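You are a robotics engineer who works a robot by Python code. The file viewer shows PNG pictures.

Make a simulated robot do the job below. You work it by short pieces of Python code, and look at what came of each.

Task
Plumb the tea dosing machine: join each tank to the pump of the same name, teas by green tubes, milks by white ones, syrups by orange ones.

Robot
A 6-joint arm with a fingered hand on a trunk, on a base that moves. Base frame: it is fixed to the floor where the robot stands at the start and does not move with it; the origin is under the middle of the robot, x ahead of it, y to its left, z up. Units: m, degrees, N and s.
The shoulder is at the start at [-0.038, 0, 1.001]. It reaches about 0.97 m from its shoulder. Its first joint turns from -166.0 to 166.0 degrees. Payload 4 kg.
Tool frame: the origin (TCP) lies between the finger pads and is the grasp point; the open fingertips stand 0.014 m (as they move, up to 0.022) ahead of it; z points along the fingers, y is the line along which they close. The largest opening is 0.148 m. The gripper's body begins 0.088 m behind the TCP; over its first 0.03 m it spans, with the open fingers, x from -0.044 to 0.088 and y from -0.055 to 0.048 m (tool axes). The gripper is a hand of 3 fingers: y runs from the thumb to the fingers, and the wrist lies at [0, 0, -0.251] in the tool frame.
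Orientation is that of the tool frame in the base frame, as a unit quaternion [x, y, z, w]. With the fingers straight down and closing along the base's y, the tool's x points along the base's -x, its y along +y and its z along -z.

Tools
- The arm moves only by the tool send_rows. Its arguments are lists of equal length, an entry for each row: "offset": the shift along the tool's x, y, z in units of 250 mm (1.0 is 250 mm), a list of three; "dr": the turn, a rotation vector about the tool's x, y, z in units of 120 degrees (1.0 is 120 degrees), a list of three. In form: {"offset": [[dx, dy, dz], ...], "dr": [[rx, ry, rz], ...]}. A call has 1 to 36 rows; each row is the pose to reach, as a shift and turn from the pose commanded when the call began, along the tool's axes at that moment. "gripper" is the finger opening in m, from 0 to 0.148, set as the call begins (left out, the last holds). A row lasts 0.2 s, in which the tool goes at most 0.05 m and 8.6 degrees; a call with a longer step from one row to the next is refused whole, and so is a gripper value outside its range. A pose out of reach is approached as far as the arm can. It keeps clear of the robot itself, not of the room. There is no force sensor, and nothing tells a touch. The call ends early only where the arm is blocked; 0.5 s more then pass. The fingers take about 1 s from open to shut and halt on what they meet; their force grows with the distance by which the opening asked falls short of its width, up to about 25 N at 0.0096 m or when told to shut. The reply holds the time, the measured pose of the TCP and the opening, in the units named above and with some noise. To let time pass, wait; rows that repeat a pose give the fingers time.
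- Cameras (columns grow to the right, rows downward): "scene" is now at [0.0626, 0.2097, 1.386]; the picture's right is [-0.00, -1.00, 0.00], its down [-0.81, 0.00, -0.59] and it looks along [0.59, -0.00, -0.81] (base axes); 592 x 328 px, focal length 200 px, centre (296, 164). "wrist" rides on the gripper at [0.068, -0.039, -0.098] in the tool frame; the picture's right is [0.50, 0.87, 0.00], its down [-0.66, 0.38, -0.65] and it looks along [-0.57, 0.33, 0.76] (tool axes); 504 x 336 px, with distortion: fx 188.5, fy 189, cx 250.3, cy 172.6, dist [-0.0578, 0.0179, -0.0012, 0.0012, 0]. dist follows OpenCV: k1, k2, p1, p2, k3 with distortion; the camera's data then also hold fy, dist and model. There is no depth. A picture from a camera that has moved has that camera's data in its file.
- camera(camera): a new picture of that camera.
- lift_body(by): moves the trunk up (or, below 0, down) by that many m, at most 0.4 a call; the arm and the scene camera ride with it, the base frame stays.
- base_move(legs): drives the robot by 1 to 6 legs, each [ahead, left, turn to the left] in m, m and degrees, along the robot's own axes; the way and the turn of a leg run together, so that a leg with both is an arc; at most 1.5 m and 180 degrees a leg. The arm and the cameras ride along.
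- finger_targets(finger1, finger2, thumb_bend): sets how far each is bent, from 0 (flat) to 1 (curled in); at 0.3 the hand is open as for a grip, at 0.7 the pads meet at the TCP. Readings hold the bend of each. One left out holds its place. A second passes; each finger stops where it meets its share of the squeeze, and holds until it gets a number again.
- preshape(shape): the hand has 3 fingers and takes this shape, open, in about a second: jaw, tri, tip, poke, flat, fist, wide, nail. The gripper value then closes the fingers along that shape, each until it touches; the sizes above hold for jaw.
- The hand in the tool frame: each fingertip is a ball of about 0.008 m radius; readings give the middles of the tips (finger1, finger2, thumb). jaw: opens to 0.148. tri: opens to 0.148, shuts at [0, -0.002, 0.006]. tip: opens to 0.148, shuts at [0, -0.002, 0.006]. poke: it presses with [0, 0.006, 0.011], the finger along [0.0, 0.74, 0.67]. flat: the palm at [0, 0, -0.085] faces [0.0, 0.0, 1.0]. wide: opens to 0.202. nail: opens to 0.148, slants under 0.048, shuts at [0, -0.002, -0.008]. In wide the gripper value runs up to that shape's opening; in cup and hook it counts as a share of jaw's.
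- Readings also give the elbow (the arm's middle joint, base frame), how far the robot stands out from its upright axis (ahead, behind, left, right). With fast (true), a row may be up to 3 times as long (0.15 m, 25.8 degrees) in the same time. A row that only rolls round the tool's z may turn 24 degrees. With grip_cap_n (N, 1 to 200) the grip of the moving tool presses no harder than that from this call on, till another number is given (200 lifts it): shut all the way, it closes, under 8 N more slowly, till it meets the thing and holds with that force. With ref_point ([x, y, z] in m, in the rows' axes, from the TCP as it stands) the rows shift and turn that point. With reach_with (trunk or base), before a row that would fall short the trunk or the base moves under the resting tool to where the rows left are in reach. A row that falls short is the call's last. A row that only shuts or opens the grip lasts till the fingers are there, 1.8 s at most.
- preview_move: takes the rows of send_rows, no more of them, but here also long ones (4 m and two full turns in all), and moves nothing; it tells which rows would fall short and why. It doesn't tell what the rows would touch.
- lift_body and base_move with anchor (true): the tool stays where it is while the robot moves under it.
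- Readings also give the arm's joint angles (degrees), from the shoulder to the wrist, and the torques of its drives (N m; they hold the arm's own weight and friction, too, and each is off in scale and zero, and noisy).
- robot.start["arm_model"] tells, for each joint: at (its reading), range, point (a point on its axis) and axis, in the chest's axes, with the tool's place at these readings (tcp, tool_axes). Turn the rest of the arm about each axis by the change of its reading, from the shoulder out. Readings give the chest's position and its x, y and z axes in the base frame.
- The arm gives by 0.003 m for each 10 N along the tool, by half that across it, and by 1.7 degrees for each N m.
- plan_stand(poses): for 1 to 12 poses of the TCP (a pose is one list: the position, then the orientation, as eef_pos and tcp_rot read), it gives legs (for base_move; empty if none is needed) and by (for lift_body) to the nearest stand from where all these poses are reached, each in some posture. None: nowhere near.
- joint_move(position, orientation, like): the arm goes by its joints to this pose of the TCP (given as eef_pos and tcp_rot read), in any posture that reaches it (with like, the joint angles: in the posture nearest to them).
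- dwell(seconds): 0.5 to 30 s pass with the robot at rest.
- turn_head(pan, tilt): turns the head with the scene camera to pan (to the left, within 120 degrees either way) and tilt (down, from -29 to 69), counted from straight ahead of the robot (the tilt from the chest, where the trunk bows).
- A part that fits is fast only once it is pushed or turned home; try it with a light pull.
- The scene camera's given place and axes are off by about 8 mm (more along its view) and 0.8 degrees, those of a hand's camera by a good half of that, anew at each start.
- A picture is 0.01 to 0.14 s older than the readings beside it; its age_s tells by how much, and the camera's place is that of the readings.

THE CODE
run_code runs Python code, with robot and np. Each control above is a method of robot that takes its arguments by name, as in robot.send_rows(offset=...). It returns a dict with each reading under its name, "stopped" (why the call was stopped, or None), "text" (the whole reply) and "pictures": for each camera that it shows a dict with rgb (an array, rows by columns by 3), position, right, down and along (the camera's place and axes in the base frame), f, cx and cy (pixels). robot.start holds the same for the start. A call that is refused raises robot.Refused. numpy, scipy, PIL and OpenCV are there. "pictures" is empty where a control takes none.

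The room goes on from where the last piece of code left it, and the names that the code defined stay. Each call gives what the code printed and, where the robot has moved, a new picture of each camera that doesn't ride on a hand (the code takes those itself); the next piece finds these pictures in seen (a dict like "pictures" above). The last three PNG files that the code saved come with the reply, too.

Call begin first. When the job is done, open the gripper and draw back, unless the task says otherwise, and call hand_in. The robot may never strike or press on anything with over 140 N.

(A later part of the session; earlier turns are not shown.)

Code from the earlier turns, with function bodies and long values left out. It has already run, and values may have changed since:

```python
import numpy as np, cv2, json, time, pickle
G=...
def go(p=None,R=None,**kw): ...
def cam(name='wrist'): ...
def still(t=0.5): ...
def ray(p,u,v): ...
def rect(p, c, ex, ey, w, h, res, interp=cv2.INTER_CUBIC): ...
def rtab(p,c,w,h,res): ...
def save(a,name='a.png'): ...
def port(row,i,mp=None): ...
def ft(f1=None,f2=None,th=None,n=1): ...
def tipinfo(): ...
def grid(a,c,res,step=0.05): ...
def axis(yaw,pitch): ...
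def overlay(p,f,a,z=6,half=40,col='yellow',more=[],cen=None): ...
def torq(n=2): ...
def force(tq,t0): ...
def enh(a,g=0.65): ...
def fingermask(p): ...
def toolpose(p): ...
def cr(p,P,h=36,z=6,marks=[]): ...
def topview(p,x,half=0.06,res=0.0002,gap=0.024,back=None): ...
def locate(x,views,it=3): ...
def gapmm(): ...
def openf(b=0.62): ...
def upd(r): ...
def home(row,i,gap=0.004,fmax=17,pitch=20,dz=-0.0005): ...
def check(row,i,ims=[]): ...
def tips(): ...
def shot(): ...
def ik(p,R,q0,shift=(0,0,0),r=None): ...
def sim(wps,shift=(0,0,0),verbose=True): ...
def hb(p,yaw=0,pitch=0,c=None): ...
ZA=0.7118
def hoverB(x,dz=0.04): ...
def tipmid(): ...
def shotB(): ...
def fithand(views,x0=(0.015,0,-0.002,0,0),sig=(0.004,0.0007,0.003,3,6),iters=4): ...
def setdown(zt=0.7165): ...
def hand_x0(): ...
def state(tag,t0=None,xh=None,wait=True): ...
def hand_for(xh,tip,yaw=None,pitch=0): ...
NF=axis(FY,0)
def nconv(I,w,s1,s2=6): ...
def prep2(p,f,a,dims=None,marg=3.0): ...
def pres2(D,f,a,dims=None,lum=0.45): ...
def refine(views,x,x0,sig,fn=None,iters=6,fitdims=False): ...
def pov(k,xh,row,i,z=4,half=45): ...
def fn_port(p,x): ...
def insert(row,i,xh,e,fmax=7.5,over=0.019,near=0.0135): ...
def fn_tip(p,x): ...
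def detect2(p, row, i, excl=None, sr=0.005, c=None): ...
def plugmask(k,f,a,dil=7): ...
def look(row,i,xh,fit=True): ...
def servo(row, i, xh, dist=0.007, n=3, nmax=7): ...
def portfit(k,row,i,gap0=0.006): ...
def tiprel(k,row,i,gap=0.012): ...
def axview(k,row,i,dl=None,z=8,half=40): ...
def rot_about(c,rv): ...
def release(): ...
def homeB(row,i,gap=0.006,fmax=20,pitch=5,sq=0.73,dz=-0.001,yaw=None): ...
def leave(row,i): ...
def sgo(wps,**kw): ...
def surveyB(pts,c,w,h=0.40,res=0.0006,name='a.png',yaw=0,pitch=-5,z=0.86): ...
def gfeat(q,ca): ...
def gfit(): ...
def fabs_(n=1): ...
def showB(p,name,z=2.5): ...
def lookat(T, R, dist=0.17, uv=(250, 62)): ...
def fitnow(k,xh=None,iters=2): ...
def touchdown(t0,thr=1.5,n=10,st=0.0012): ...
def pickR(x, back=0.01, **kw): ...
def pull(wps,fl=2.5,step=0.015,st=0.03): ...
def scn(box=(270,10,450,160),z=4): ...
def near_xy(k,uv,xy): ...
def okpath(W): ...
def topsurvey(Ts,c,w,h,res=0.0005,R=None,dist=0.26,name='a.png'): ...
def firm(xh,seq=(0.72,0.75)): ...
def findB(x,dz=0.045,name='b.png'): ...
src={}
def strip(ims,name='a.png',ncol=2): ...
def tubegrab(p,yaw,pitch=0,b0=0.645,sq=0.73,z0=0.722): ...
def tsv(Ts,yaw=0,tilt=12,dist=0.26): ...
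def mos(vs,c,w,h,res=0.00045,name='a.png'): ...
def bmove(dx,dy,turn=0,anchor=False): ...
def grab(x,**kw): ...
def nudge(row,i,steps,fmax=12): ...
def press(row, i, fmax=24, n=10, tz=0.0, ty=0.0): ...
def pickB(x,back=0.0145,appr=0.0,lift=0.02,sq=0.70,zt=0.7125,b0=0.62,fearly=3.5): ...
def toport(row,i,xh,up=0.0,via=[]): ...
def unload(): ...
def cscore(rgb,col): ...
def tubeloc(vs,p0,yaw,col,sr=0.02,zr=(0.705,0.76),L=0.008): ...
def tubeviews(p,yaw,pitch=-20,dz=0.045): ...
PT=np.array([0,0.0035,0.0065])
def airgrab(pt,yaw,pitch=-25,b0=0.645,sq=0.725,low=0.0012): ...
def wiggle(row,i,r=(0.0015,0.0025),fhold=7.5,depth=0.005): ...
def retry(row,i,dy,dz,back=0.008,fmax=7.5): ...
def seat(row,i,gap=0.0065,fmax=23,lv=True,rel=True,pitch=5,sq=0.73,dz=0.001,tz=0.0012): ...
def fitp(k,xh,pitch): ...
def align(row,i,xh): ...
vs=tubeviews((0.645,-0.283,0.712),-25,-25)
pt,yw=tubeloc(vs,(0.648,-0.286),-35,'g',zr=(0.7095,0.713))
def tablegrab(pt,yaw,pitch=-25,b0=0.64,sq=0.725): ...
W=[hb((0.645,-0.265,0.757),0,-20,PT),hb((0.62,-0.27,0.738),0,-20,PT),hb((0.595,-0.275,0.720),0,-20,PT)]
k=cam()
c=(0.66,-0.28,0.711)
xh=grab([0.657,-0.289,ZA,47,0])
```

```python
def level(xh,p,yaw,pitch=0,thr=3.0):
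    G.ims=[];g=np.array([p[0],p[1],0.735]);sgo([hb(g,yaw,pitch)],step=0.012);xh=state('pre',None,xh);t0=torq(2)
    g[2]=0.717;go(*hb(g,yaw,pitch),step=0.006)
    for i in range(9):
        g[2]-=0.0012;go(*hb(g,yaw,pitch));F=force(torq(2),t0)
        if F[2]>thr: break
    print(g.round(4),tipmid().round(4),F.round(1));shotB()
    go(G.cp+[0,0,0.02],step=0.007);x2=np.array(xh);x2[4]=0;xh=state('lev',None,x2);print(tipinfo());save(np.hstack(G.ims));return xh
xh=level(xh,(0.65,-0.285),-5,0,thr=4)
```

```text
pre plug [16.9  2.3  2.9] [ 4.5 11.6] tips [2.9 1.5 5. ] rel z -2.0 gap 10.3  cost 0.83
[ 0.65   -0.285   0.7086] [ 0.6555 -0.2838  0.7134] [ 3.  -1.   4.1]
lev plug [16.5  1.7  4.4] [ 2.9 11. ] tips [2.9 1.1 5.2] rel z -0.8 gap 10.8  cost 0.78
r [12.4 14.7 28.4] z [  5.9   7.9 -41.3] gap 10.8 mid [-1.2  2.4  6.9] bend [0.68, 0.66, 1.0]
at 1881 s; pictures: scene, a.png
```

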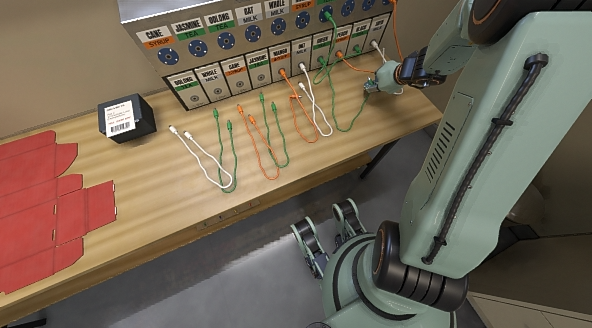

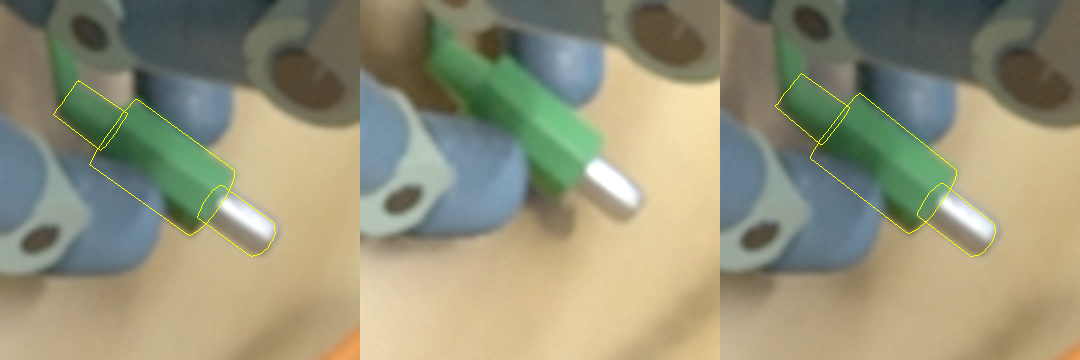

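```python
k=cam();tp,tR=toolpose(k)
def tool_at(k,u,v,xp):
    o,d=ray(k,503-u,335-v);o=tR.T@(o-tp);d=tR.T@d;return o+d*(xp-o[0])/d[0]
try:
    c=tool_at(k,581/2,320/2,0.010);e1=tool_at(k,600/2,343/2,0.010);e2=tool_at(k,622/2,322/2,0.0)
except Exception as ex: print(ex,src['ray'][1])
print(c.round(4),e1.round(4),e2.round(4))
for tilt in (24,29,33,40,45):
    t=np.radians(tilt);fw=-(c[1]-0.003)*np.cos(t)+(c[2]-0.0065)*np.sin(t);print(tilt,round(fw+0.011,4))
```

```text
[ 0.01   -0.0255 -0.0421] [ 0.01   -0.0313 -0.037 ] [ 0.     -0.0337 -0.0362]
24 0.0173
29 0.0124
33 0.0085
40 0.0016
45 -0.0032
at 1881 s; pictures: none, as the robot has not moved
```

```python
xh,e=toport('P',9,xh,0.05,[hb((0.71,-0.305,0.87),0,-10)])
r_=insert('P',9,xh,e,fmax=7.5)
```

```text
sim ok True end [ 36.  29.   0.  56.  26.  60. 141.] margin [121.  89.  99.  30.  72.  55.  31.] min|q6| 30.0 maxstep 10.0 E 0.0
 hand [16.6  1.7  4. ] [ 5. 11.] port ([-0.1, -0.2], 0.92, 1.0) tip-port [-30.1   0.6   1.7] axis [3.1 0.3] gap 9.8
 hand [16.8  1.9  3.4] [6.3 8.7] port ([0.8, 0.5], 0.91, 1.0) tip-port [-22.2   1.4  -3.1] axis [ 3.4 -2.3] gap 9.8
 hand [17.   1.6  3.6] [ 4.5 11.6] port ([1.3, -0.7], 0.9, 1.0) tip-port [-16.9  -0.2   0.8] axis [0.6 1.4] gap 9.8
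 mean [17.2  2.2  2.7] [ 5.1 10.7]
 hand [17.2  2.2  2.7] [ 5.1 10.7] port ([0.4, 0.4], 0.87, 0.95) tip-port [-10.4   1.   -0.7] axis [1.2 0.3] gap 9.8
 hand [17.2  2.2  2.7] [ 5.1 10.7] port ([0.2, 0.4], 0.87, 0.91) tip-port [-8.   0.5 -1. ] axis [1.2 0.3] gap 9.8
 hand [17.2  2.2  2.7] [ 5.1 10.7] port ([-0.8, 1.1], 0.87, 0.88) tip-port [-6.5 -0.  -0.5] axis [1.2 0.3] gap 9.8
-4.0:[-0.2, -0.4, -0.2] -2.5:[-0.2, 0.1, -0.0] -1.0:[-0.4, -0.1, 0.2] 0.5:[-0.1, -0.0, -0.1] 2.0:[-0.6, -0.1, -0.6] 3.5:[-2.6, -0.1, -0.6] 5.0:[-3.9, 0.1, -1.2] 6.5:[-5.4, 0.4, -1.2] 8.0:[-6.3, 0.6, -1.4] 9.5:[-7.5, 0.5, -2.3] 11.0:[-2.5, -0.5, -1.6]
gap 2.8 [3.3 2.4] [14.6  0.3] tips [-19.2  -0.   -3.2] r [10.6 12.5 27.8] z [  6.5   7.9 -40.9] gap 5.2 mid [-1.1  4.6  7.2] bend [0.68, 0.67, 1.0]
at 1901 s; pictures: scene, c.png, a.png
```

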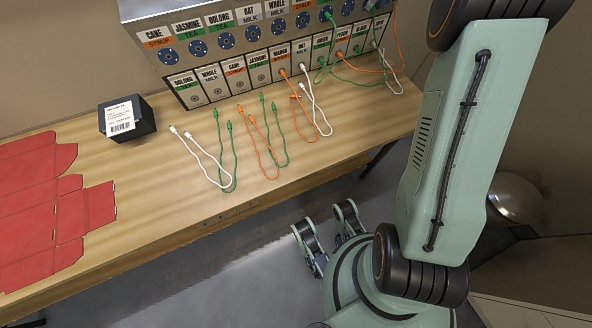

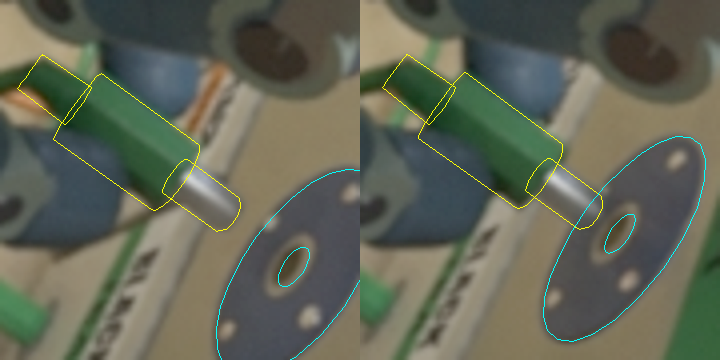

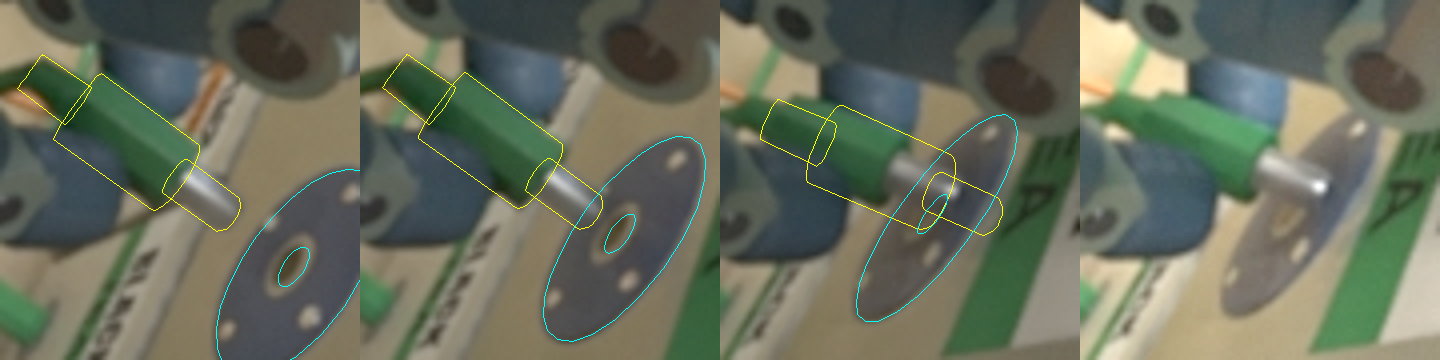

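```python
G.ims=[];go(G.cp-NF*0.015,step=0.003);still();shotB();print(tipinfo())
sgo([hb((0.72,-0.30,0.85),0,-8),hb((0.655,-0.285,0.77),0,-5)],step=0.012);still();shotB();print(tipinfo())
save(np.hstack(G.ims));showB(cam(),'b.png',2)
```

```text
r [10.  12.5 27.9] z [  4.8   7.9 -41. ] gap 5.7 mid [-1.   3.6  6.4] bend [0.69, 0.66, 1.0]
r [10.  12.5 26.9] z [  4.8   7.9 -40.3] gap 5.7 mid [-1.   3.6  6.4] bend [0.7, 0.66, 1.0]
at 1911 s; pictures: scene, a.png, b.png
```

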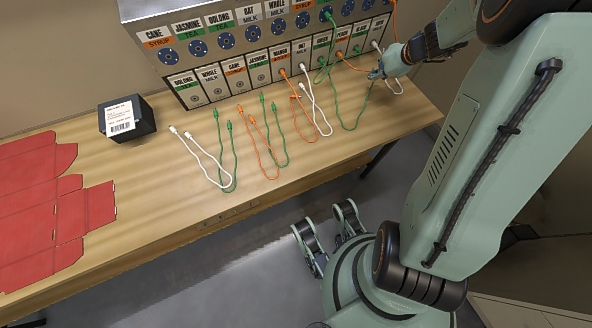

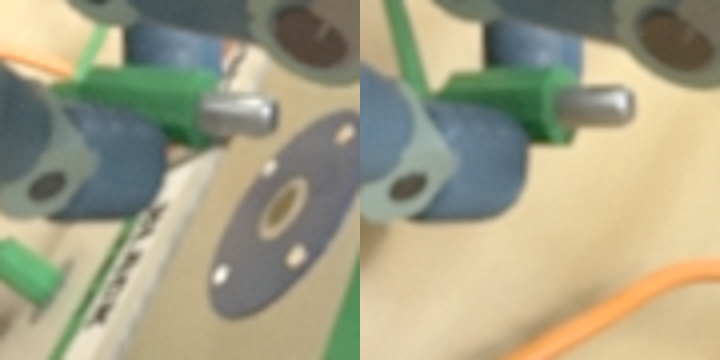

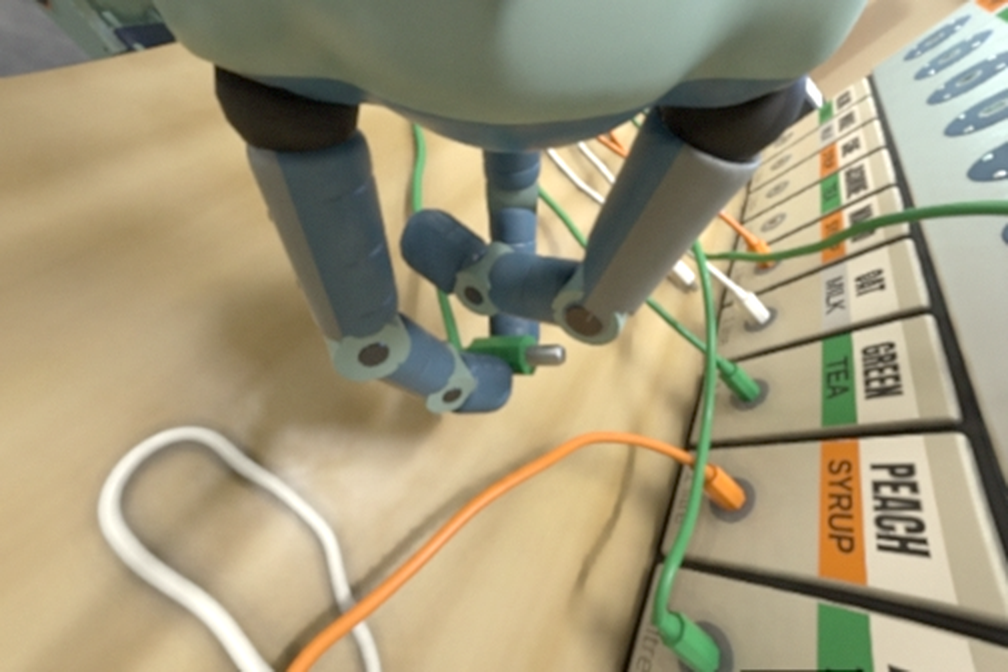

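```python
def rolldown(p,yaw,z0=0.742):
    G.ims=[];a=axis(yaw,0);g=np.array([p[0],p[1],z0])-a*0.027
    sgo([hb(g+[0,0,0.015],yaw,0),hb(g,yaw,0)],step=0.012);still();t0=torq(2)
    for i in range(14):
        g=g+(a*0.003 if i<9 else 0)-[0,0,0.0028 if i<9 else 0.0013];go(*hb(g,yaw,0));F=force(torq(1),t0)
        if F[2]>(4 if i<9 else 1.5): break
    print(g.round(4),tipmid().round(4),F.round(1),round(gapmm(),1));shotB()
    go(G.cp+[0,0,0.001]);ft(0.67,0.67);ft(0.635,0.635);ft(0.62,0.62);shotB();m=tipmid()
    go(G.cp+[0,0,0.03],step=0.01);openf(0.62);shotB();save(np.hstack(G.ims),'c.png')
    return m
m=rolldown((0.668,-0.265),-15)
sgo([hb((0.64,-0.285,0.78),-10,-5)]);still();k=cam();c=(0.67,-0.27,0.711);save(np.array(grid(rtab(k,c,0.14,0.14,0.0003),c,0.0003,0.02)))
```

```text
[ 0.668  -0.265   0.7103] [ 0.6737 -0.2642  0.7165] [ 2.8 -1.3  2. ] 5.9
at 1933 s; pictures: scene, c.png, a.png
```

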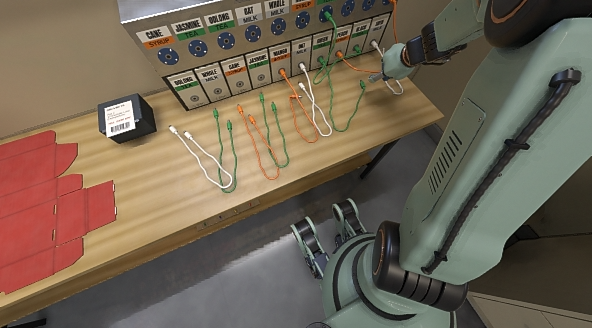

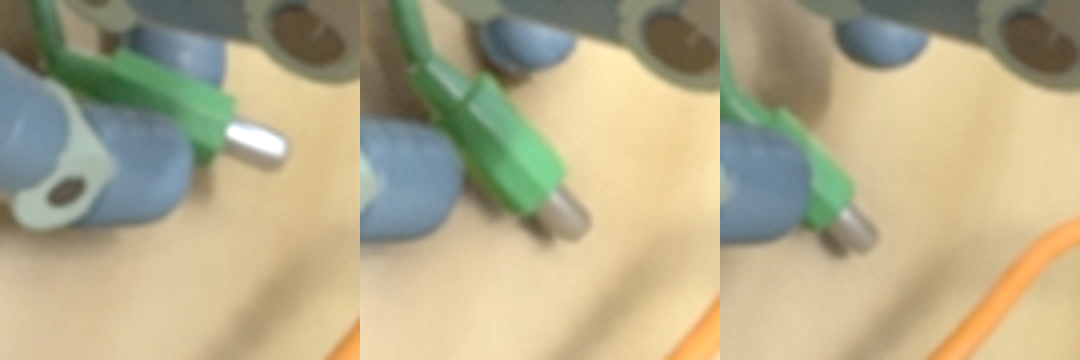

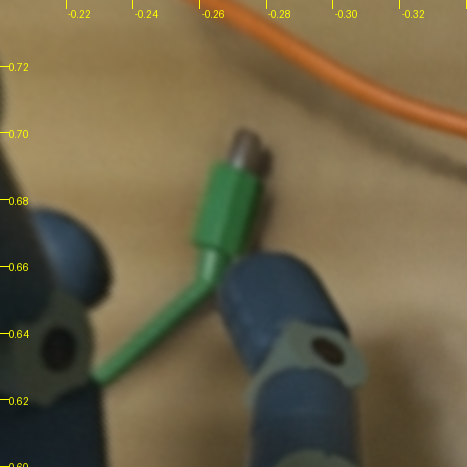

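```python
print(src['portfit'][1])
def insert2(row,i,xh,e,bias=0.0013,f1=4.8,f2=8.0):
    P=port(row,i);go(G.cp+np.array([0,0.56,-0.83])*bias);still();t0=torq(3);G.t0=t0;d=e[0];out=[];g0=gapmm()
    def step(st):
        go(G.cp+NF*st);F=force(torq(1),t0);return F
    early=False
    while True:
        st=0.003 if d<-0.004 else 0.0015
        d+=st;F=step(st);out.append('%.1f:%s'%(d*1000,np.round(F,1).tolist()))
        if d<0.0025 and F[0]<-2.3:
            F=force(torq(2),t0)
            if F[0]<-2.0: early=True;break
        if F[0]<-f1 or d>0.0125 or gapmm()<g0-3: break
    print(' '.join(out));out=[]
    k=cam();m,dl=tiprel(k,row,i,0.008);i1=axview(k,row,i,dl,5);i2=enh(cr(k,P-0.012*NF,40,5))
    adv=m[0]*1000+(xh[0]-hand_x0()[0])*1000
    print('stage1 tips',(m*1000).round(1),'front est %.1f'%adv,'gap %.1f'%gapmm(),'early' if early else '')
    ims=[i1,i2];G.d=d
    if not early and d>0.0085:
        while F[0]>-f2 and d<0.017 and gapmm()>g0-3:
            d+=0.0015;F=step(0.0015);out.append('%.1f:%s'%(d*1000,np.round(F,1).tolist()))
        print(' '.join(out));k=cam();m,dl=tiprel(k,row,i,0.006);print('stage2 tips',(m*1000).round(1),'gap %.1f'%gapmm());ims+=[axview(k,row,i,dl,5)]
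    save(np.hstack(ims));return d
xh=grab([0.688,-0.272,ZA,-14,0])
```

```text
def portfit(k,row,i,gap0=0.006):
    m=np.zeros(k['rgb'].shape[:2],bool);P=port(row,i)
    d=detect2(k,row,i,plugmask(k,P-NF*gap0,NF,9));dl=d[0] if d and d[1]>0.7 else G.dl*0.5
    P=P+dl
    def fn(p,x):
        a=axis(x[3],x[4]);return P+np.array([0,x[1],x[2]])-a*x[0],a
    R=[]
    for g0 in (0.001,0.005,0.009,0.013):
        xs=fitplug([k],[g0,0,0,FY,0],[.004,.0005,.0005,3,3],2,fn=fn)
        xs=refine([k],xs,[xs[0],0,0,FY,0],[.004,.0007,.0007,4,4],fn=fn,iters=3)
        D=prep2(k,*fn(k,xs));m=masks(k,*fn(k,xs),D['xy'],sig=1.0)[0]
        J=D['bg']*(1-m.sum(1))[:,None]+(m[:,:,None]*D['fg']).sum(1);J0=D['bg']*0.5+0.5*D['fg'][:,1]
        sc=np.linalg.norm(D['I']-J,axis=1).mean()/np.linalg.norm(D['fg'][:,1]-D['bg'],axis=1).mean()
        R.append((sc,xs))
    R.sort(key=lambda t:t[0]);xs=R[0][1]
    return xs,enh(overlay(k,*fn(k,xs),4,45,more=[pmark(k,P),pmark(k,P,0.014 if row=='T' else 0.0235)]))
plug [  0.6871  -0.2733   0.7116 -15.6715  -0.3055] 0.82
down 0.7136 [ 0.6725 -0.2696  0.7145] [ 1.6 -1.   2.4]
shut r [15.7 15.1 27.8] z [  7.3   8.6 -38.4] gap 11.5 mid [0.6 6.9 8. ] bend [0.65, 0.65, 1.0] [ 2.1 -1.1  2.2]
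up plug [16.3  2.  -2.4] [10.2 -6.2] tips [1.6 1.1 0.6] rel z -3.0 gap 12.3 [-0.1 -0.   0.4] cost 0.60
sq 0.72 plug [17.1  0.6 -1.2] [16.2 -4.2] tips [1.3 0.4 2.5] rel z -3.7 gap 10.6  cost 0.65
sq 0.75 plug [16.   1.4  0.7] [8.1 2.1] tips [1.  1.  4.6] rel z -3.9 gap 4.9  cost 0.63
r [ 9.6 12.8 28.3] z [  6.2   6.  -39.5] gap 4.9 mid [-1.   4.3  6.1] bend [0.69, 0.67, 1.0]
at 1952 s; pictures: scene, b.png, a.png
```

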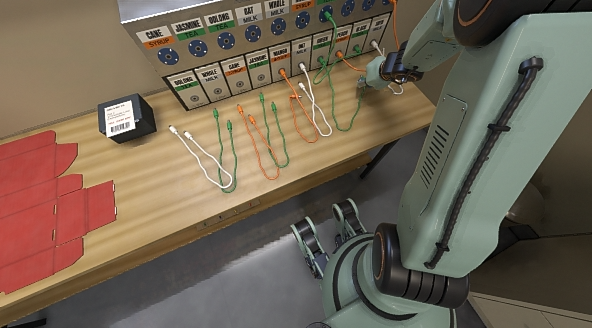

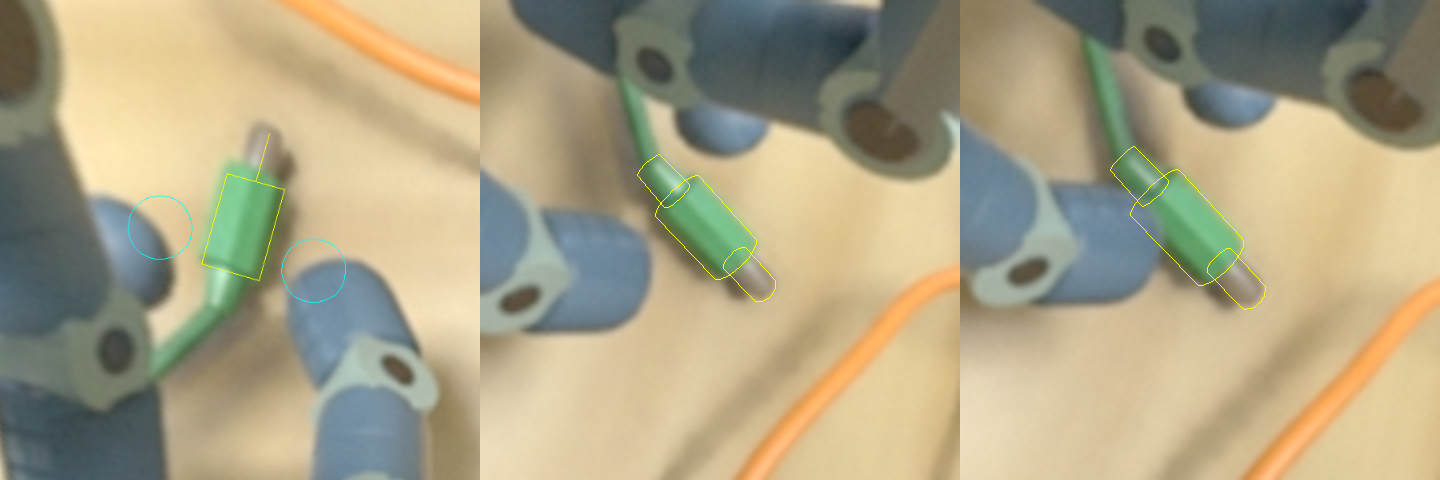

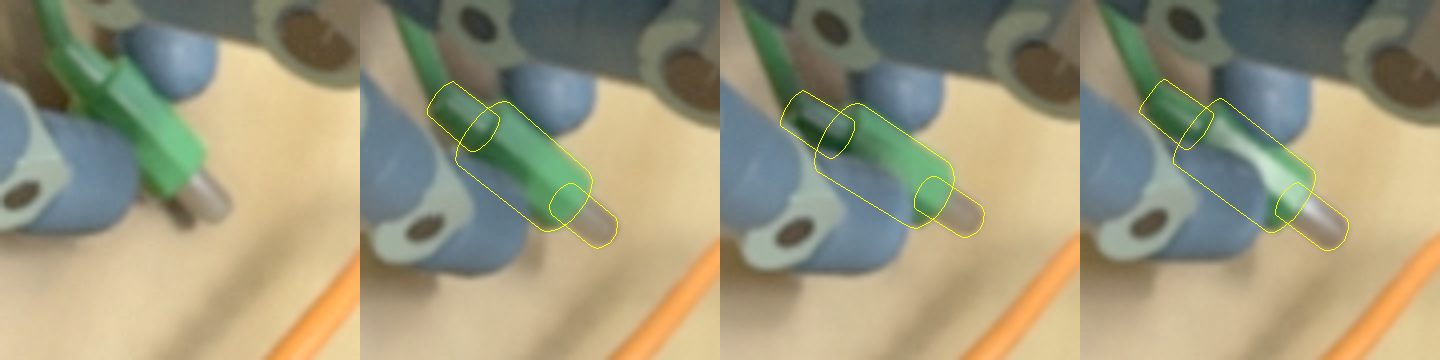

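```python
def putdown():
    t0=torq(2);z=tipmid()[2];go(G.cp-[0,0,max(0,z-0.7195)],step=0.007);F=touchdown(t0,1.5);go(G.cp+[0,0,0.0007])
    ft(0.67,0.67);ft(0.635,0.635);go(G.cp+[0,0,0.025],step=0.01);openf(0.62)
putdown()
xh=grab([0.688,-0.271,ZA,-10,0])
```

```text
plug [ 0.6851 -0.2714  0.7111  1.7044 -0.0852] 0.78
down 0.7136 [ 0.6705 -0.2718  0.7138] [ 2.7 -0.6  2.1]
shut r [14.5 13.9 27.3] z [  8.7   7.6 -38.8] gap 10.3 mid [0.1 5.4 8.1] bend [0.66, 0.66, 1.0] [ 0.6 -0.3  1.2]
up plug [17.8 -0.1 -0.8] [ -0.2 -12.2] tips [ 1.2 -0.4  1.3] rel z -2.0 gap 10.2 [ 0.3 -0.2 -0.6] cost 0.68
sq 0.72 plug [20.1 -0.2  2.5] [ 3.2 -9.9] tips [ 2.5 -0.3  5.1] rel z -2.6 gap 8.1  cost 0.71
sq 0.75 plug [20.7  0.2  3.6] [ 3.3 -8.8] tips [2.3 0.  6. ] rel z -2.4 gap 7.7  cost 0.73
r [12.  12.1 28.9] z [  6.3   5.5 -39.7] gap 7.7 mid [-0.1  2.3  5.9] bend [0.68, 0.68, 1.0]
at 1981 s; pictures: scene, b.png, a.png
```

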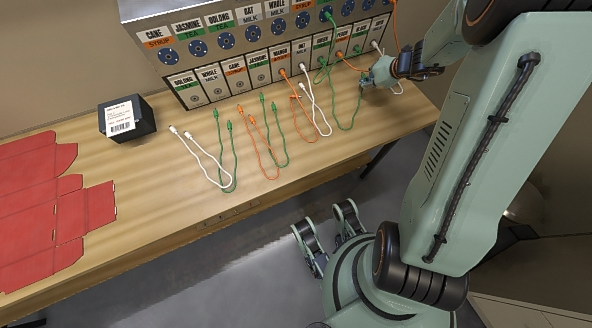

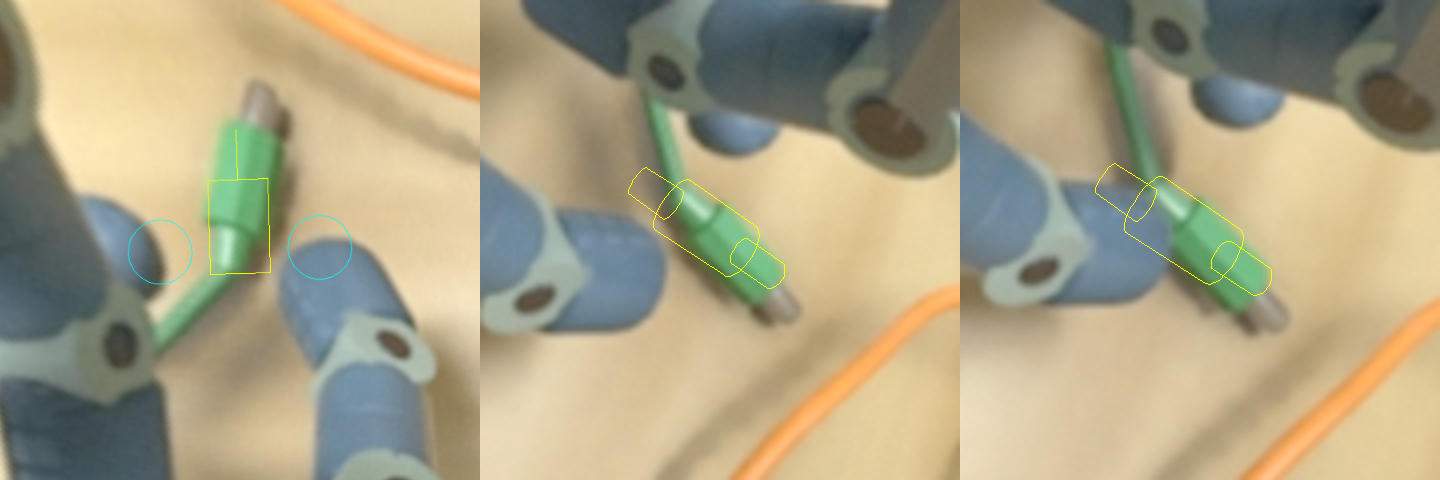

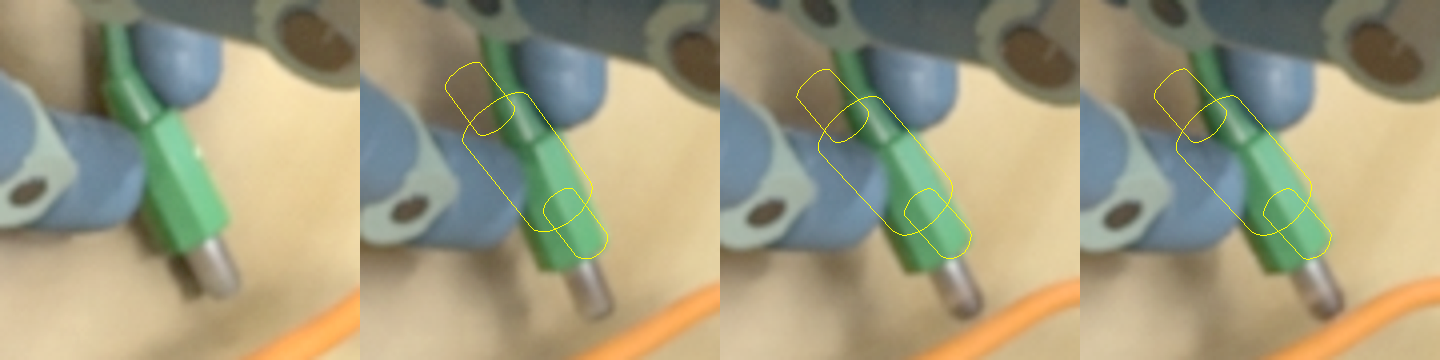

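```python
def coarse(vs,x,col,sr=0.022,ya=30):
    rs=0.0007;c=np.array([x[0],x[1],ZA+0.001]);w=2*(sr+0.042);S_=0;Wt=0
    for k in vs:
        q=dict(k);sc=cscore(k['rgb'],col);ok=(~fingermask(k)).astype(np.float32)
        q['rgb']=np.dstack([sc*ok,ok,ok]).astype(np.float32);a=rect(q,c,(0,-1,0),(-1,0,0),w,w,rs,cv2.INTER_LINEAR);S_=S_+a[...,0];Wt=Wt+a[...,1]
    f=((S_-0.4*Wt)/np.maximum(Wt,1)).astype(np.float32);n=int(0.040/rs);ax=np.arange(-n,n+1)*rs
    dX=-ax[:,None]*np.ones((1,len(ax)));dY=-ax[None,:]*np.ones((len(ax),1));best=None
    for yw in np.arange(x[3]-ya,x[3]+ya+1,5):
        a=axis(yw,0);s=dX*a[0]+dY*a[1];t=np.abs(-dX*a[1]+dY*a[0])
        T=np.where((s<0.010)&(s>-0.032)&(t<0.0135),-0.8,0.);T[(s<0)&(s>-0.023)&(t<0.0078)]=1;T[(s<=-0.023)&(s>-0.033)&(t<0.004)]=1
        r=cv2.matchTemplate(f,T.astype(np.float32),cv2.TM_CCORR);i,j=np.unravel_index(r.argmax(),r.shape)
        if best is None or r[i,j]>best[0]: best=(r[i,j],c[0]-(i-r.shape[0]//2)*rs,c[1]-(j-r.shape[1]//2)*rs,yw)
    print('coarse',np.round(best,4));return np.array([best[1],best[2],ZA,best[3],0])
def findB(x,dz=0.045,name='b.png',col=None):
    hv=hoverB(x,dz)
    if col: x=coarse(hv,x,col)
    x=locate(x,hv);x=refine(hv,x,x,[.004,.004,.0003,8,0.3],iters=3);print('plug',x.round(4),round(G.fit['cost'],2))
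    tv=cv2.resize(topview(hv[0],x,gap=0.024,back=0.0145+0.006),(480,480))
    save(np.hstack([tv]+[enh(overlay(p,x[:3],axis(*x[3:]),4,60)) for p in hv]),name);G.hv=hv
    return x
def grab(x,col=None,dz=0.045,**kw):
    x=findB(np.array(x,float),dz,col=col);G.x=x;xh=pickB(x,**kw);return firm(xh)
go(G.cp+[-0.02,0.004,0],step=0.01);putdown()
x=findB(np.array([0.678,-0.272,ZA,-15,0]),col='g')
```

```text
coarse [ 8.465046e+02  6.850000e-01 -2.720000e-01 -1.000000e+01]
plug [  0.6826  -0.2719   0.7116 -11.8802  -0.3126] 0.91
at 2000 s; pictures: scene, b.png
```

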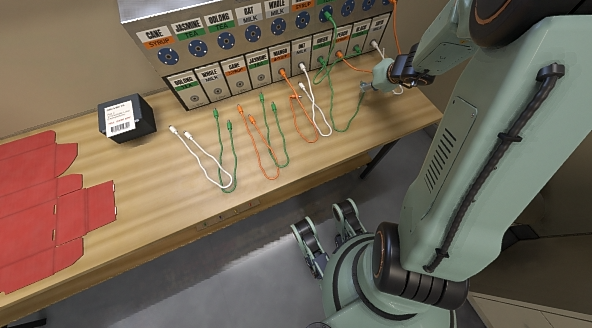

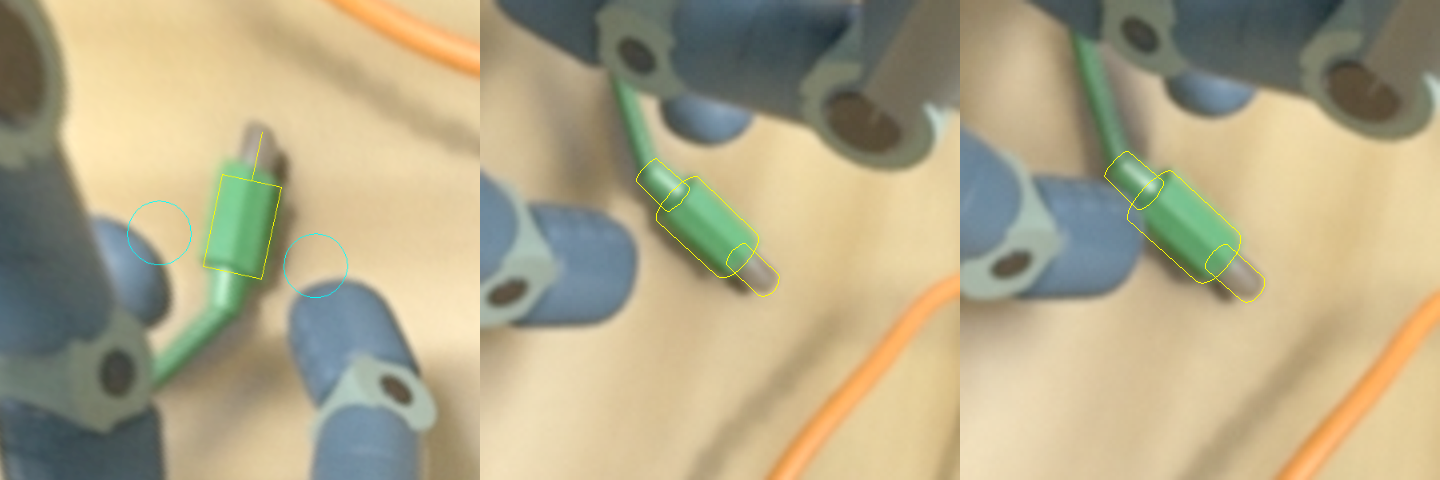

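```python
def pickB(x,back=0.015,appr=0.0,lift=0.02,zt=0.7125,b0=0.62,fearly=3.5):
    G.ims=[];a=axis(x[3],0);n=np.array([-a[1],a[0],0]);g=x[:3]-back*a;g[2]=zt+0.008
    ft(b0,b0)
    sgo([hb(g+appr*n+[0,0,0.022],x[3])],step=0.02);t0=torq(2)
    if appr:
        go(*hb(g+appr*n+[0,0,0.0075],x[3]),step=0.006);go(*hb(g+[0,0,0.0075],x[3]),step=0.005)
    go(*hb(g,x[3]),step=0.006);F=force(torq(2),t0)
    if np.linalg.norm(F)>fearly: shotB();save(np.hstack(G.ims));raise RuntimeError('touch early %s'%F)
    ft(0.642,0.642);g[2]=zt+0.0035;go(*hb(g,x[3]));F0=force(torq(2),t0)
    if F0[2]>1.5: F0[2]=0
    else:
        for i in range(7):
            g[2]-=0.0012;go(*hb(g,x[3]));F=force(torq(2),t0)
            if F[2]-min(F0[2],0)>1.3 and g[2]<0.7142: break
    print('down',round(g[2],4),tipmid().round(4),F.round(1))
    ft(0.69,0.69,None,2);F=force(torq(1),t0);print('shut %.1f'%gapmm(),tipmid().round(4),F.round(1));shotB()
    go(G.cp-[0,0,0.0022 if F[2]<3.5 else 0.001]);ft(0.72,0.72,None,2);F=force(torq(1),t0);print('shut %.1f'%gapmm(),tipmid().round(4),F.round(1));shotB()
    go(G.cp+[0,0,0.008],step=0.004);go(G.cp+[0,0,lift-0.006],step=0.01)
    xh=state('up',t0);save(np.hstack(G.ims))
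    if not 6<gapmm()<16: raise RuntimeError('no plug?')
    return xh
def grab(x,col=None,dz=0.045,**kw):
    x=findB(np.array(x,float),dz,col=col);G.x=x;xh=pickB(x,**kw);return firm(xh,(0.75,))
xh=pickB(x);xh=firm(xh,(0.75,))
```

```text
down 0.7136 [ 0.6664 -0.2698  0.716 ] [ 2.4 -1.1  2.4]
shut 10.6 [ 0.6685 -0.2703  0.7159] [ 2.5 -0.8  3.5]
shut 8.5 [ 0.6729 -0.2704  0.7157] [ 2.1 -2.1  1.2]
up plug [18.2  0.5  2. ] [-1.1 -3.9] tips [ 3.  -0.5  3.2] rel z -1.2 gap 9.8 [-0.1 -0.1  0. ] cost 0.62
sq 0.75 plug [17.7  0.9  3.2] [ 0.4 -1.8] tips [ 2.3 -0.2  4.9] rel z -1.7 gap 10.6  cost 0.67
r [13.8 13.5 28.7] z [  6.7   6.8 -40.9] gap 10.6 mid [0.2 3.1 6.8] bend [0.67, 0.67, 1.0]
at 2017 s; pictures: scene, a.png
```

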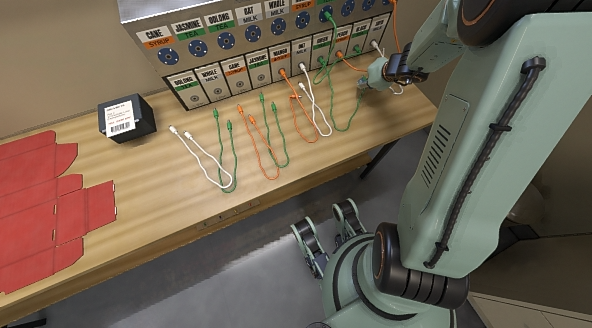

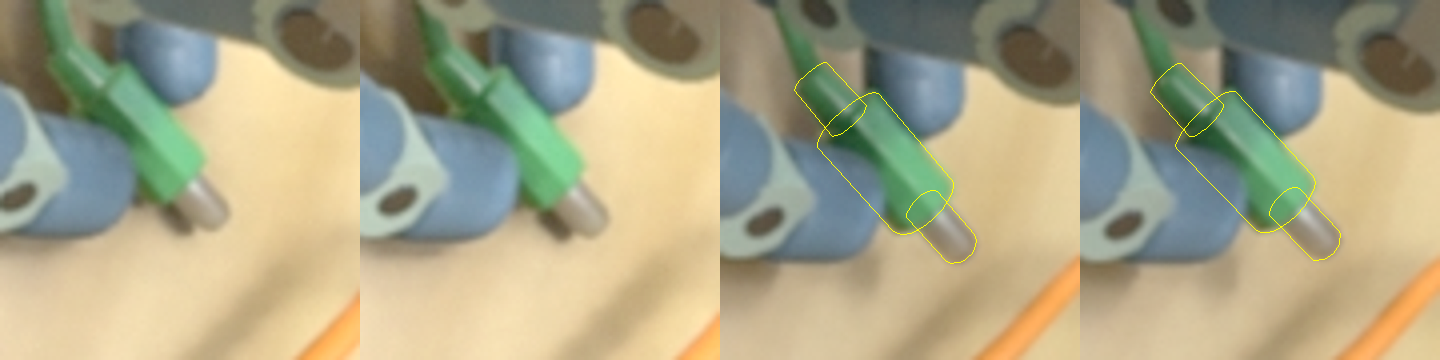

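```python
xh,e=toport('P',9,xh,0.05,[hb((0.71,-0.305,0.87),0,0)])
d=insert2('P',9,xh,e)
```

```text
sim ok True end [ 39.  23.   0.  72.  46.  46. 120.] margin [121.  94.  99.  29.  65.  69.  52.] min|q6| 22.0 maxstep 7.0 E 0.0
 hand [18.   0.9  3. ] [-1.1  0.7] port ([0.5, -0.9], 0.92, 1.0) tip-port [-30.3  -1.4   2.9] axis [-0.4  2.5] gap 8.5
 hand [18.1  1.5  2.1] [-0.4  1.2] port ([-0.7, -0.9], 0.92, 1.0) tip-port [-23.   -0.6  -1.7] axis [0.8 1.9] gap 8.5
 hand [18.2  1.7  2.1] [ 0.3 -0.1] port ([0.6, 0.4], 0.91, 0.98) tip-port [-16.7  -0.4  -1.9] axis [1.5 0.1] gap 8.5
 mean [18.5  1.9  1.6] [ 0.5 -0.6]
 hand [18.5  1.9  1.6] [ 0.5 -0.6] port ([0.4, -0.4], 0.92, 0.91) tip-port [-10.9   0.1   0.1] axis [0.9 0.1] gap 8.5
 hand [18.5  1.9  1.6] [ 0.5 -0.6] port ([0.5, 0.1], 0.91, 0.88) tip-port [-7.8  0.1 -0.4] axis [0.9 0.1] gap 8.5
 hand [18.5  1.9  1.6] [ 0.5 -0.6] port ([0.4, -1.1], 0.91, 0.86) tip-port [-7.9 -1.2  1. ] axis [0.9 0.1] gap 8.5
-4.0:[-0.5, -0.0, 0.1] -2.5:[0.4, -0.0, -0.8] -1.0:[0.3, 0.3, -0.2] 0.5:[0.1, 0.2, -0.4] 2.0:[-0.2, 0.3, -1.2] 3.5:[-1.2, 0.4, -0.8] 5.0:[-1.7, 0.7, -1.1] 6.5:[-2.6, 1.0, -1.5] 8.0:[-4.1, 0.6, -1.3] 9.5:[-4.0, 0.7, -0.7] 11.0:[-5.5, 0.8, -0.7]
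stage1 tips [-20.6  -0.3   0.5] front est -4.0 gap 10.4 
12.5:[-6.0, 0.6, -0.8] 14.0:[-7.5, 0.9, -0.6] 15.5:[-8.8, 0.9, -0.6]
stage2 tips [-20.5  -1.1   0. ] gap 8.9
at 2037 s; pictures: scene, c.png, a.png
```

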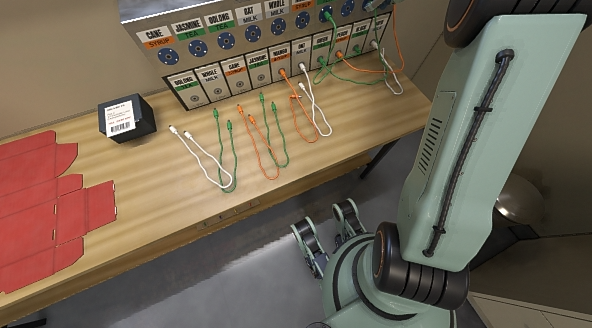

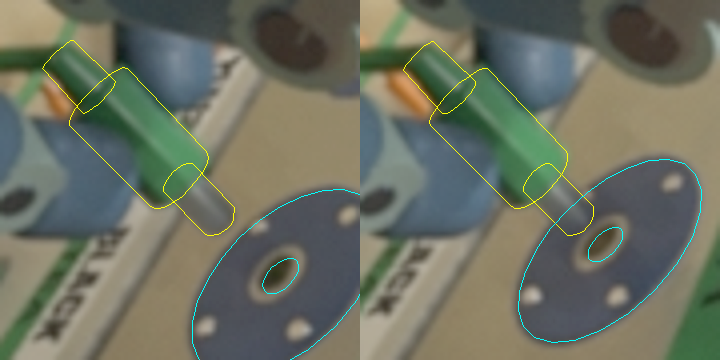

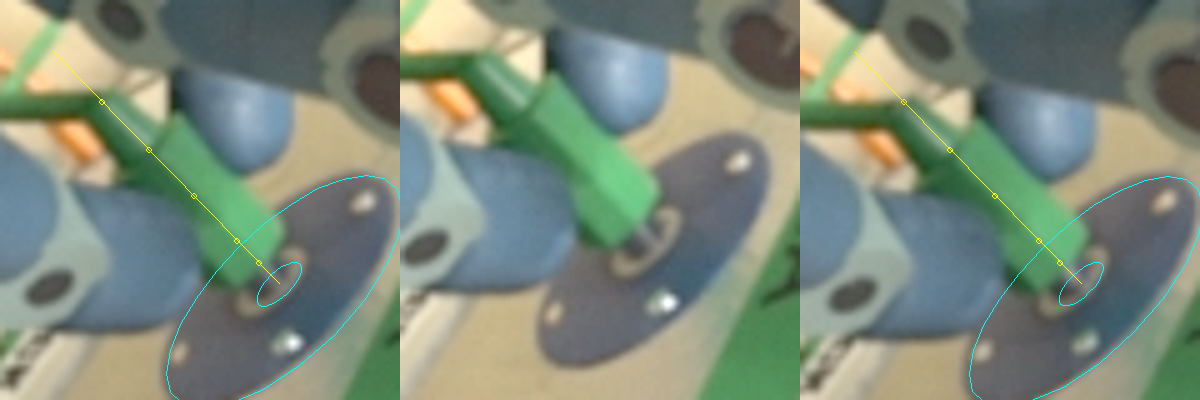

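```python
def press(row,i,fmax=23,n=10,tz=0.0,ty=0.0):
    # push home with the tips kept on the port axis (position feedback), with a small wiggle
    P=port(row,i);G.etol=0.035;out=[]
    try:
        k=cam();m,dl=tiprel(k,row,i,0.003);dl=np.zeros(3) if dl is None else dl
        F=force(torq(1),G.t0);hi=0
        for j in range(n):
            m=tipmid()-P-dl;wg=[(0,.0008),(.0008,0),(0,-.0008),(-.0008,0)][j%4]
            dx=0.0015 if F[0]>-fmax+2 else 0.0
            go(G.cp+NF*dx+np.array([0,np.clip(0.5*(ty+wg[0]-m[1]),-.0012,.0012),np.clip(0.5*(tz+wg[1]-m[2]),-.0012,.0012)]));F=force(torq(1),G.t0)
            m=tipmid()-P-dl;out.append('%.0f@%.1f'%(F[0],m[0]*1000))
            hi=hi+1 if F[0]<-fmax+4 else 0
            if hi>=4 or m[0]>-0.026: break
    finally: G.etol=0.012
    print(' '.join(out),'| last',F.round(1),(m*1000).round(1),'gap %.1f'%gapmm());k=cam();m,dl=tiprel(k,row,i,0.001)
    im=[axview(k,row,i,dl,4.5),enh(cr(k,P-0.02*NF,40,4.5))];save(np.hstack(im));return im
seat('P',9,0.0052,dz=0.0005)
```

```text
closed [-38.3  -0.6   3.1] gap 1.8 [-2.   0.2 -0.7]
-2@-38.3 -6@-37.8 -9@-37.3 -10@-36.6 -12@-36.2 -11@-33.8 -11@-32.0 -11@-32.0 -13@-32.0 -16@-30.0 -20@-30.0 -24@-30.3 -20@-30.5 -23@-30.8 | last [-22.6   1.6   3.2] [-30.8   1.2   0.8] gap 1.6
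at 2061 s; pictures: scene, a.png, b.png
```

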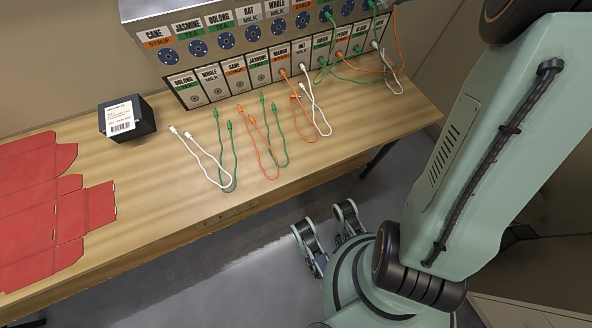

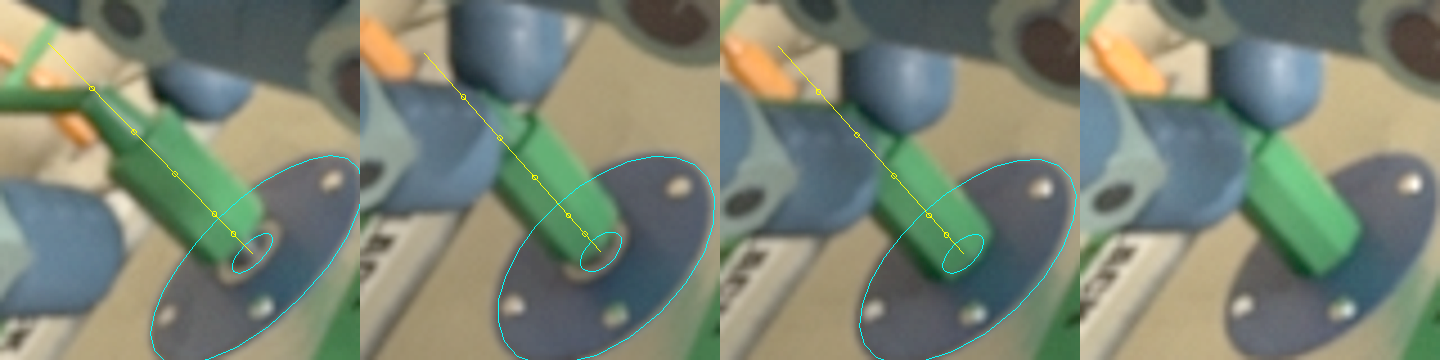

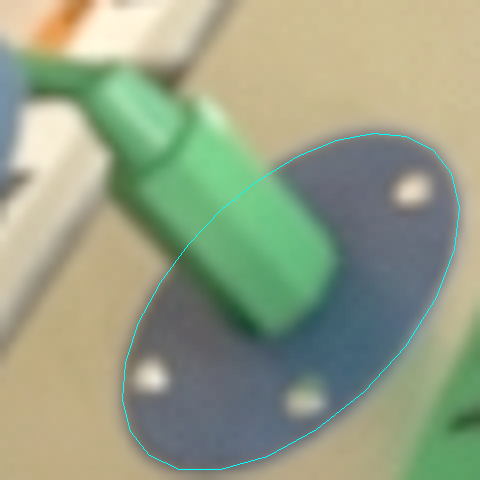

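```python
sgo([hb((0.66,-0.33,0.97),10,-5),hb((0.58,-0.42,0.92),15,-5)])
save(scn((300,0,440,120),7),'a.png')
bmove(0,-0.13)
W=[hb((0.60,-0.55,0.85),15,0),hb((0.70,-0.54,0.79),25,0)]
print(okpath(W));sgo(W);still();k1=cam();showB(k1,'b.png',2.2)
save(scn((260,0,420,130),6),'c.png')
```

```text
None [0.1963, -0.0665, 16.0] chest [ 0.125 -0.119  0.882] pinch [ 0.582 -0.546  0.919] [65.4, 20.6, 0.0, 78.4, 49.3, 73.8, 87.8]
True
at 2067 s; pictures: scene, a.png, b.png, c.png
```

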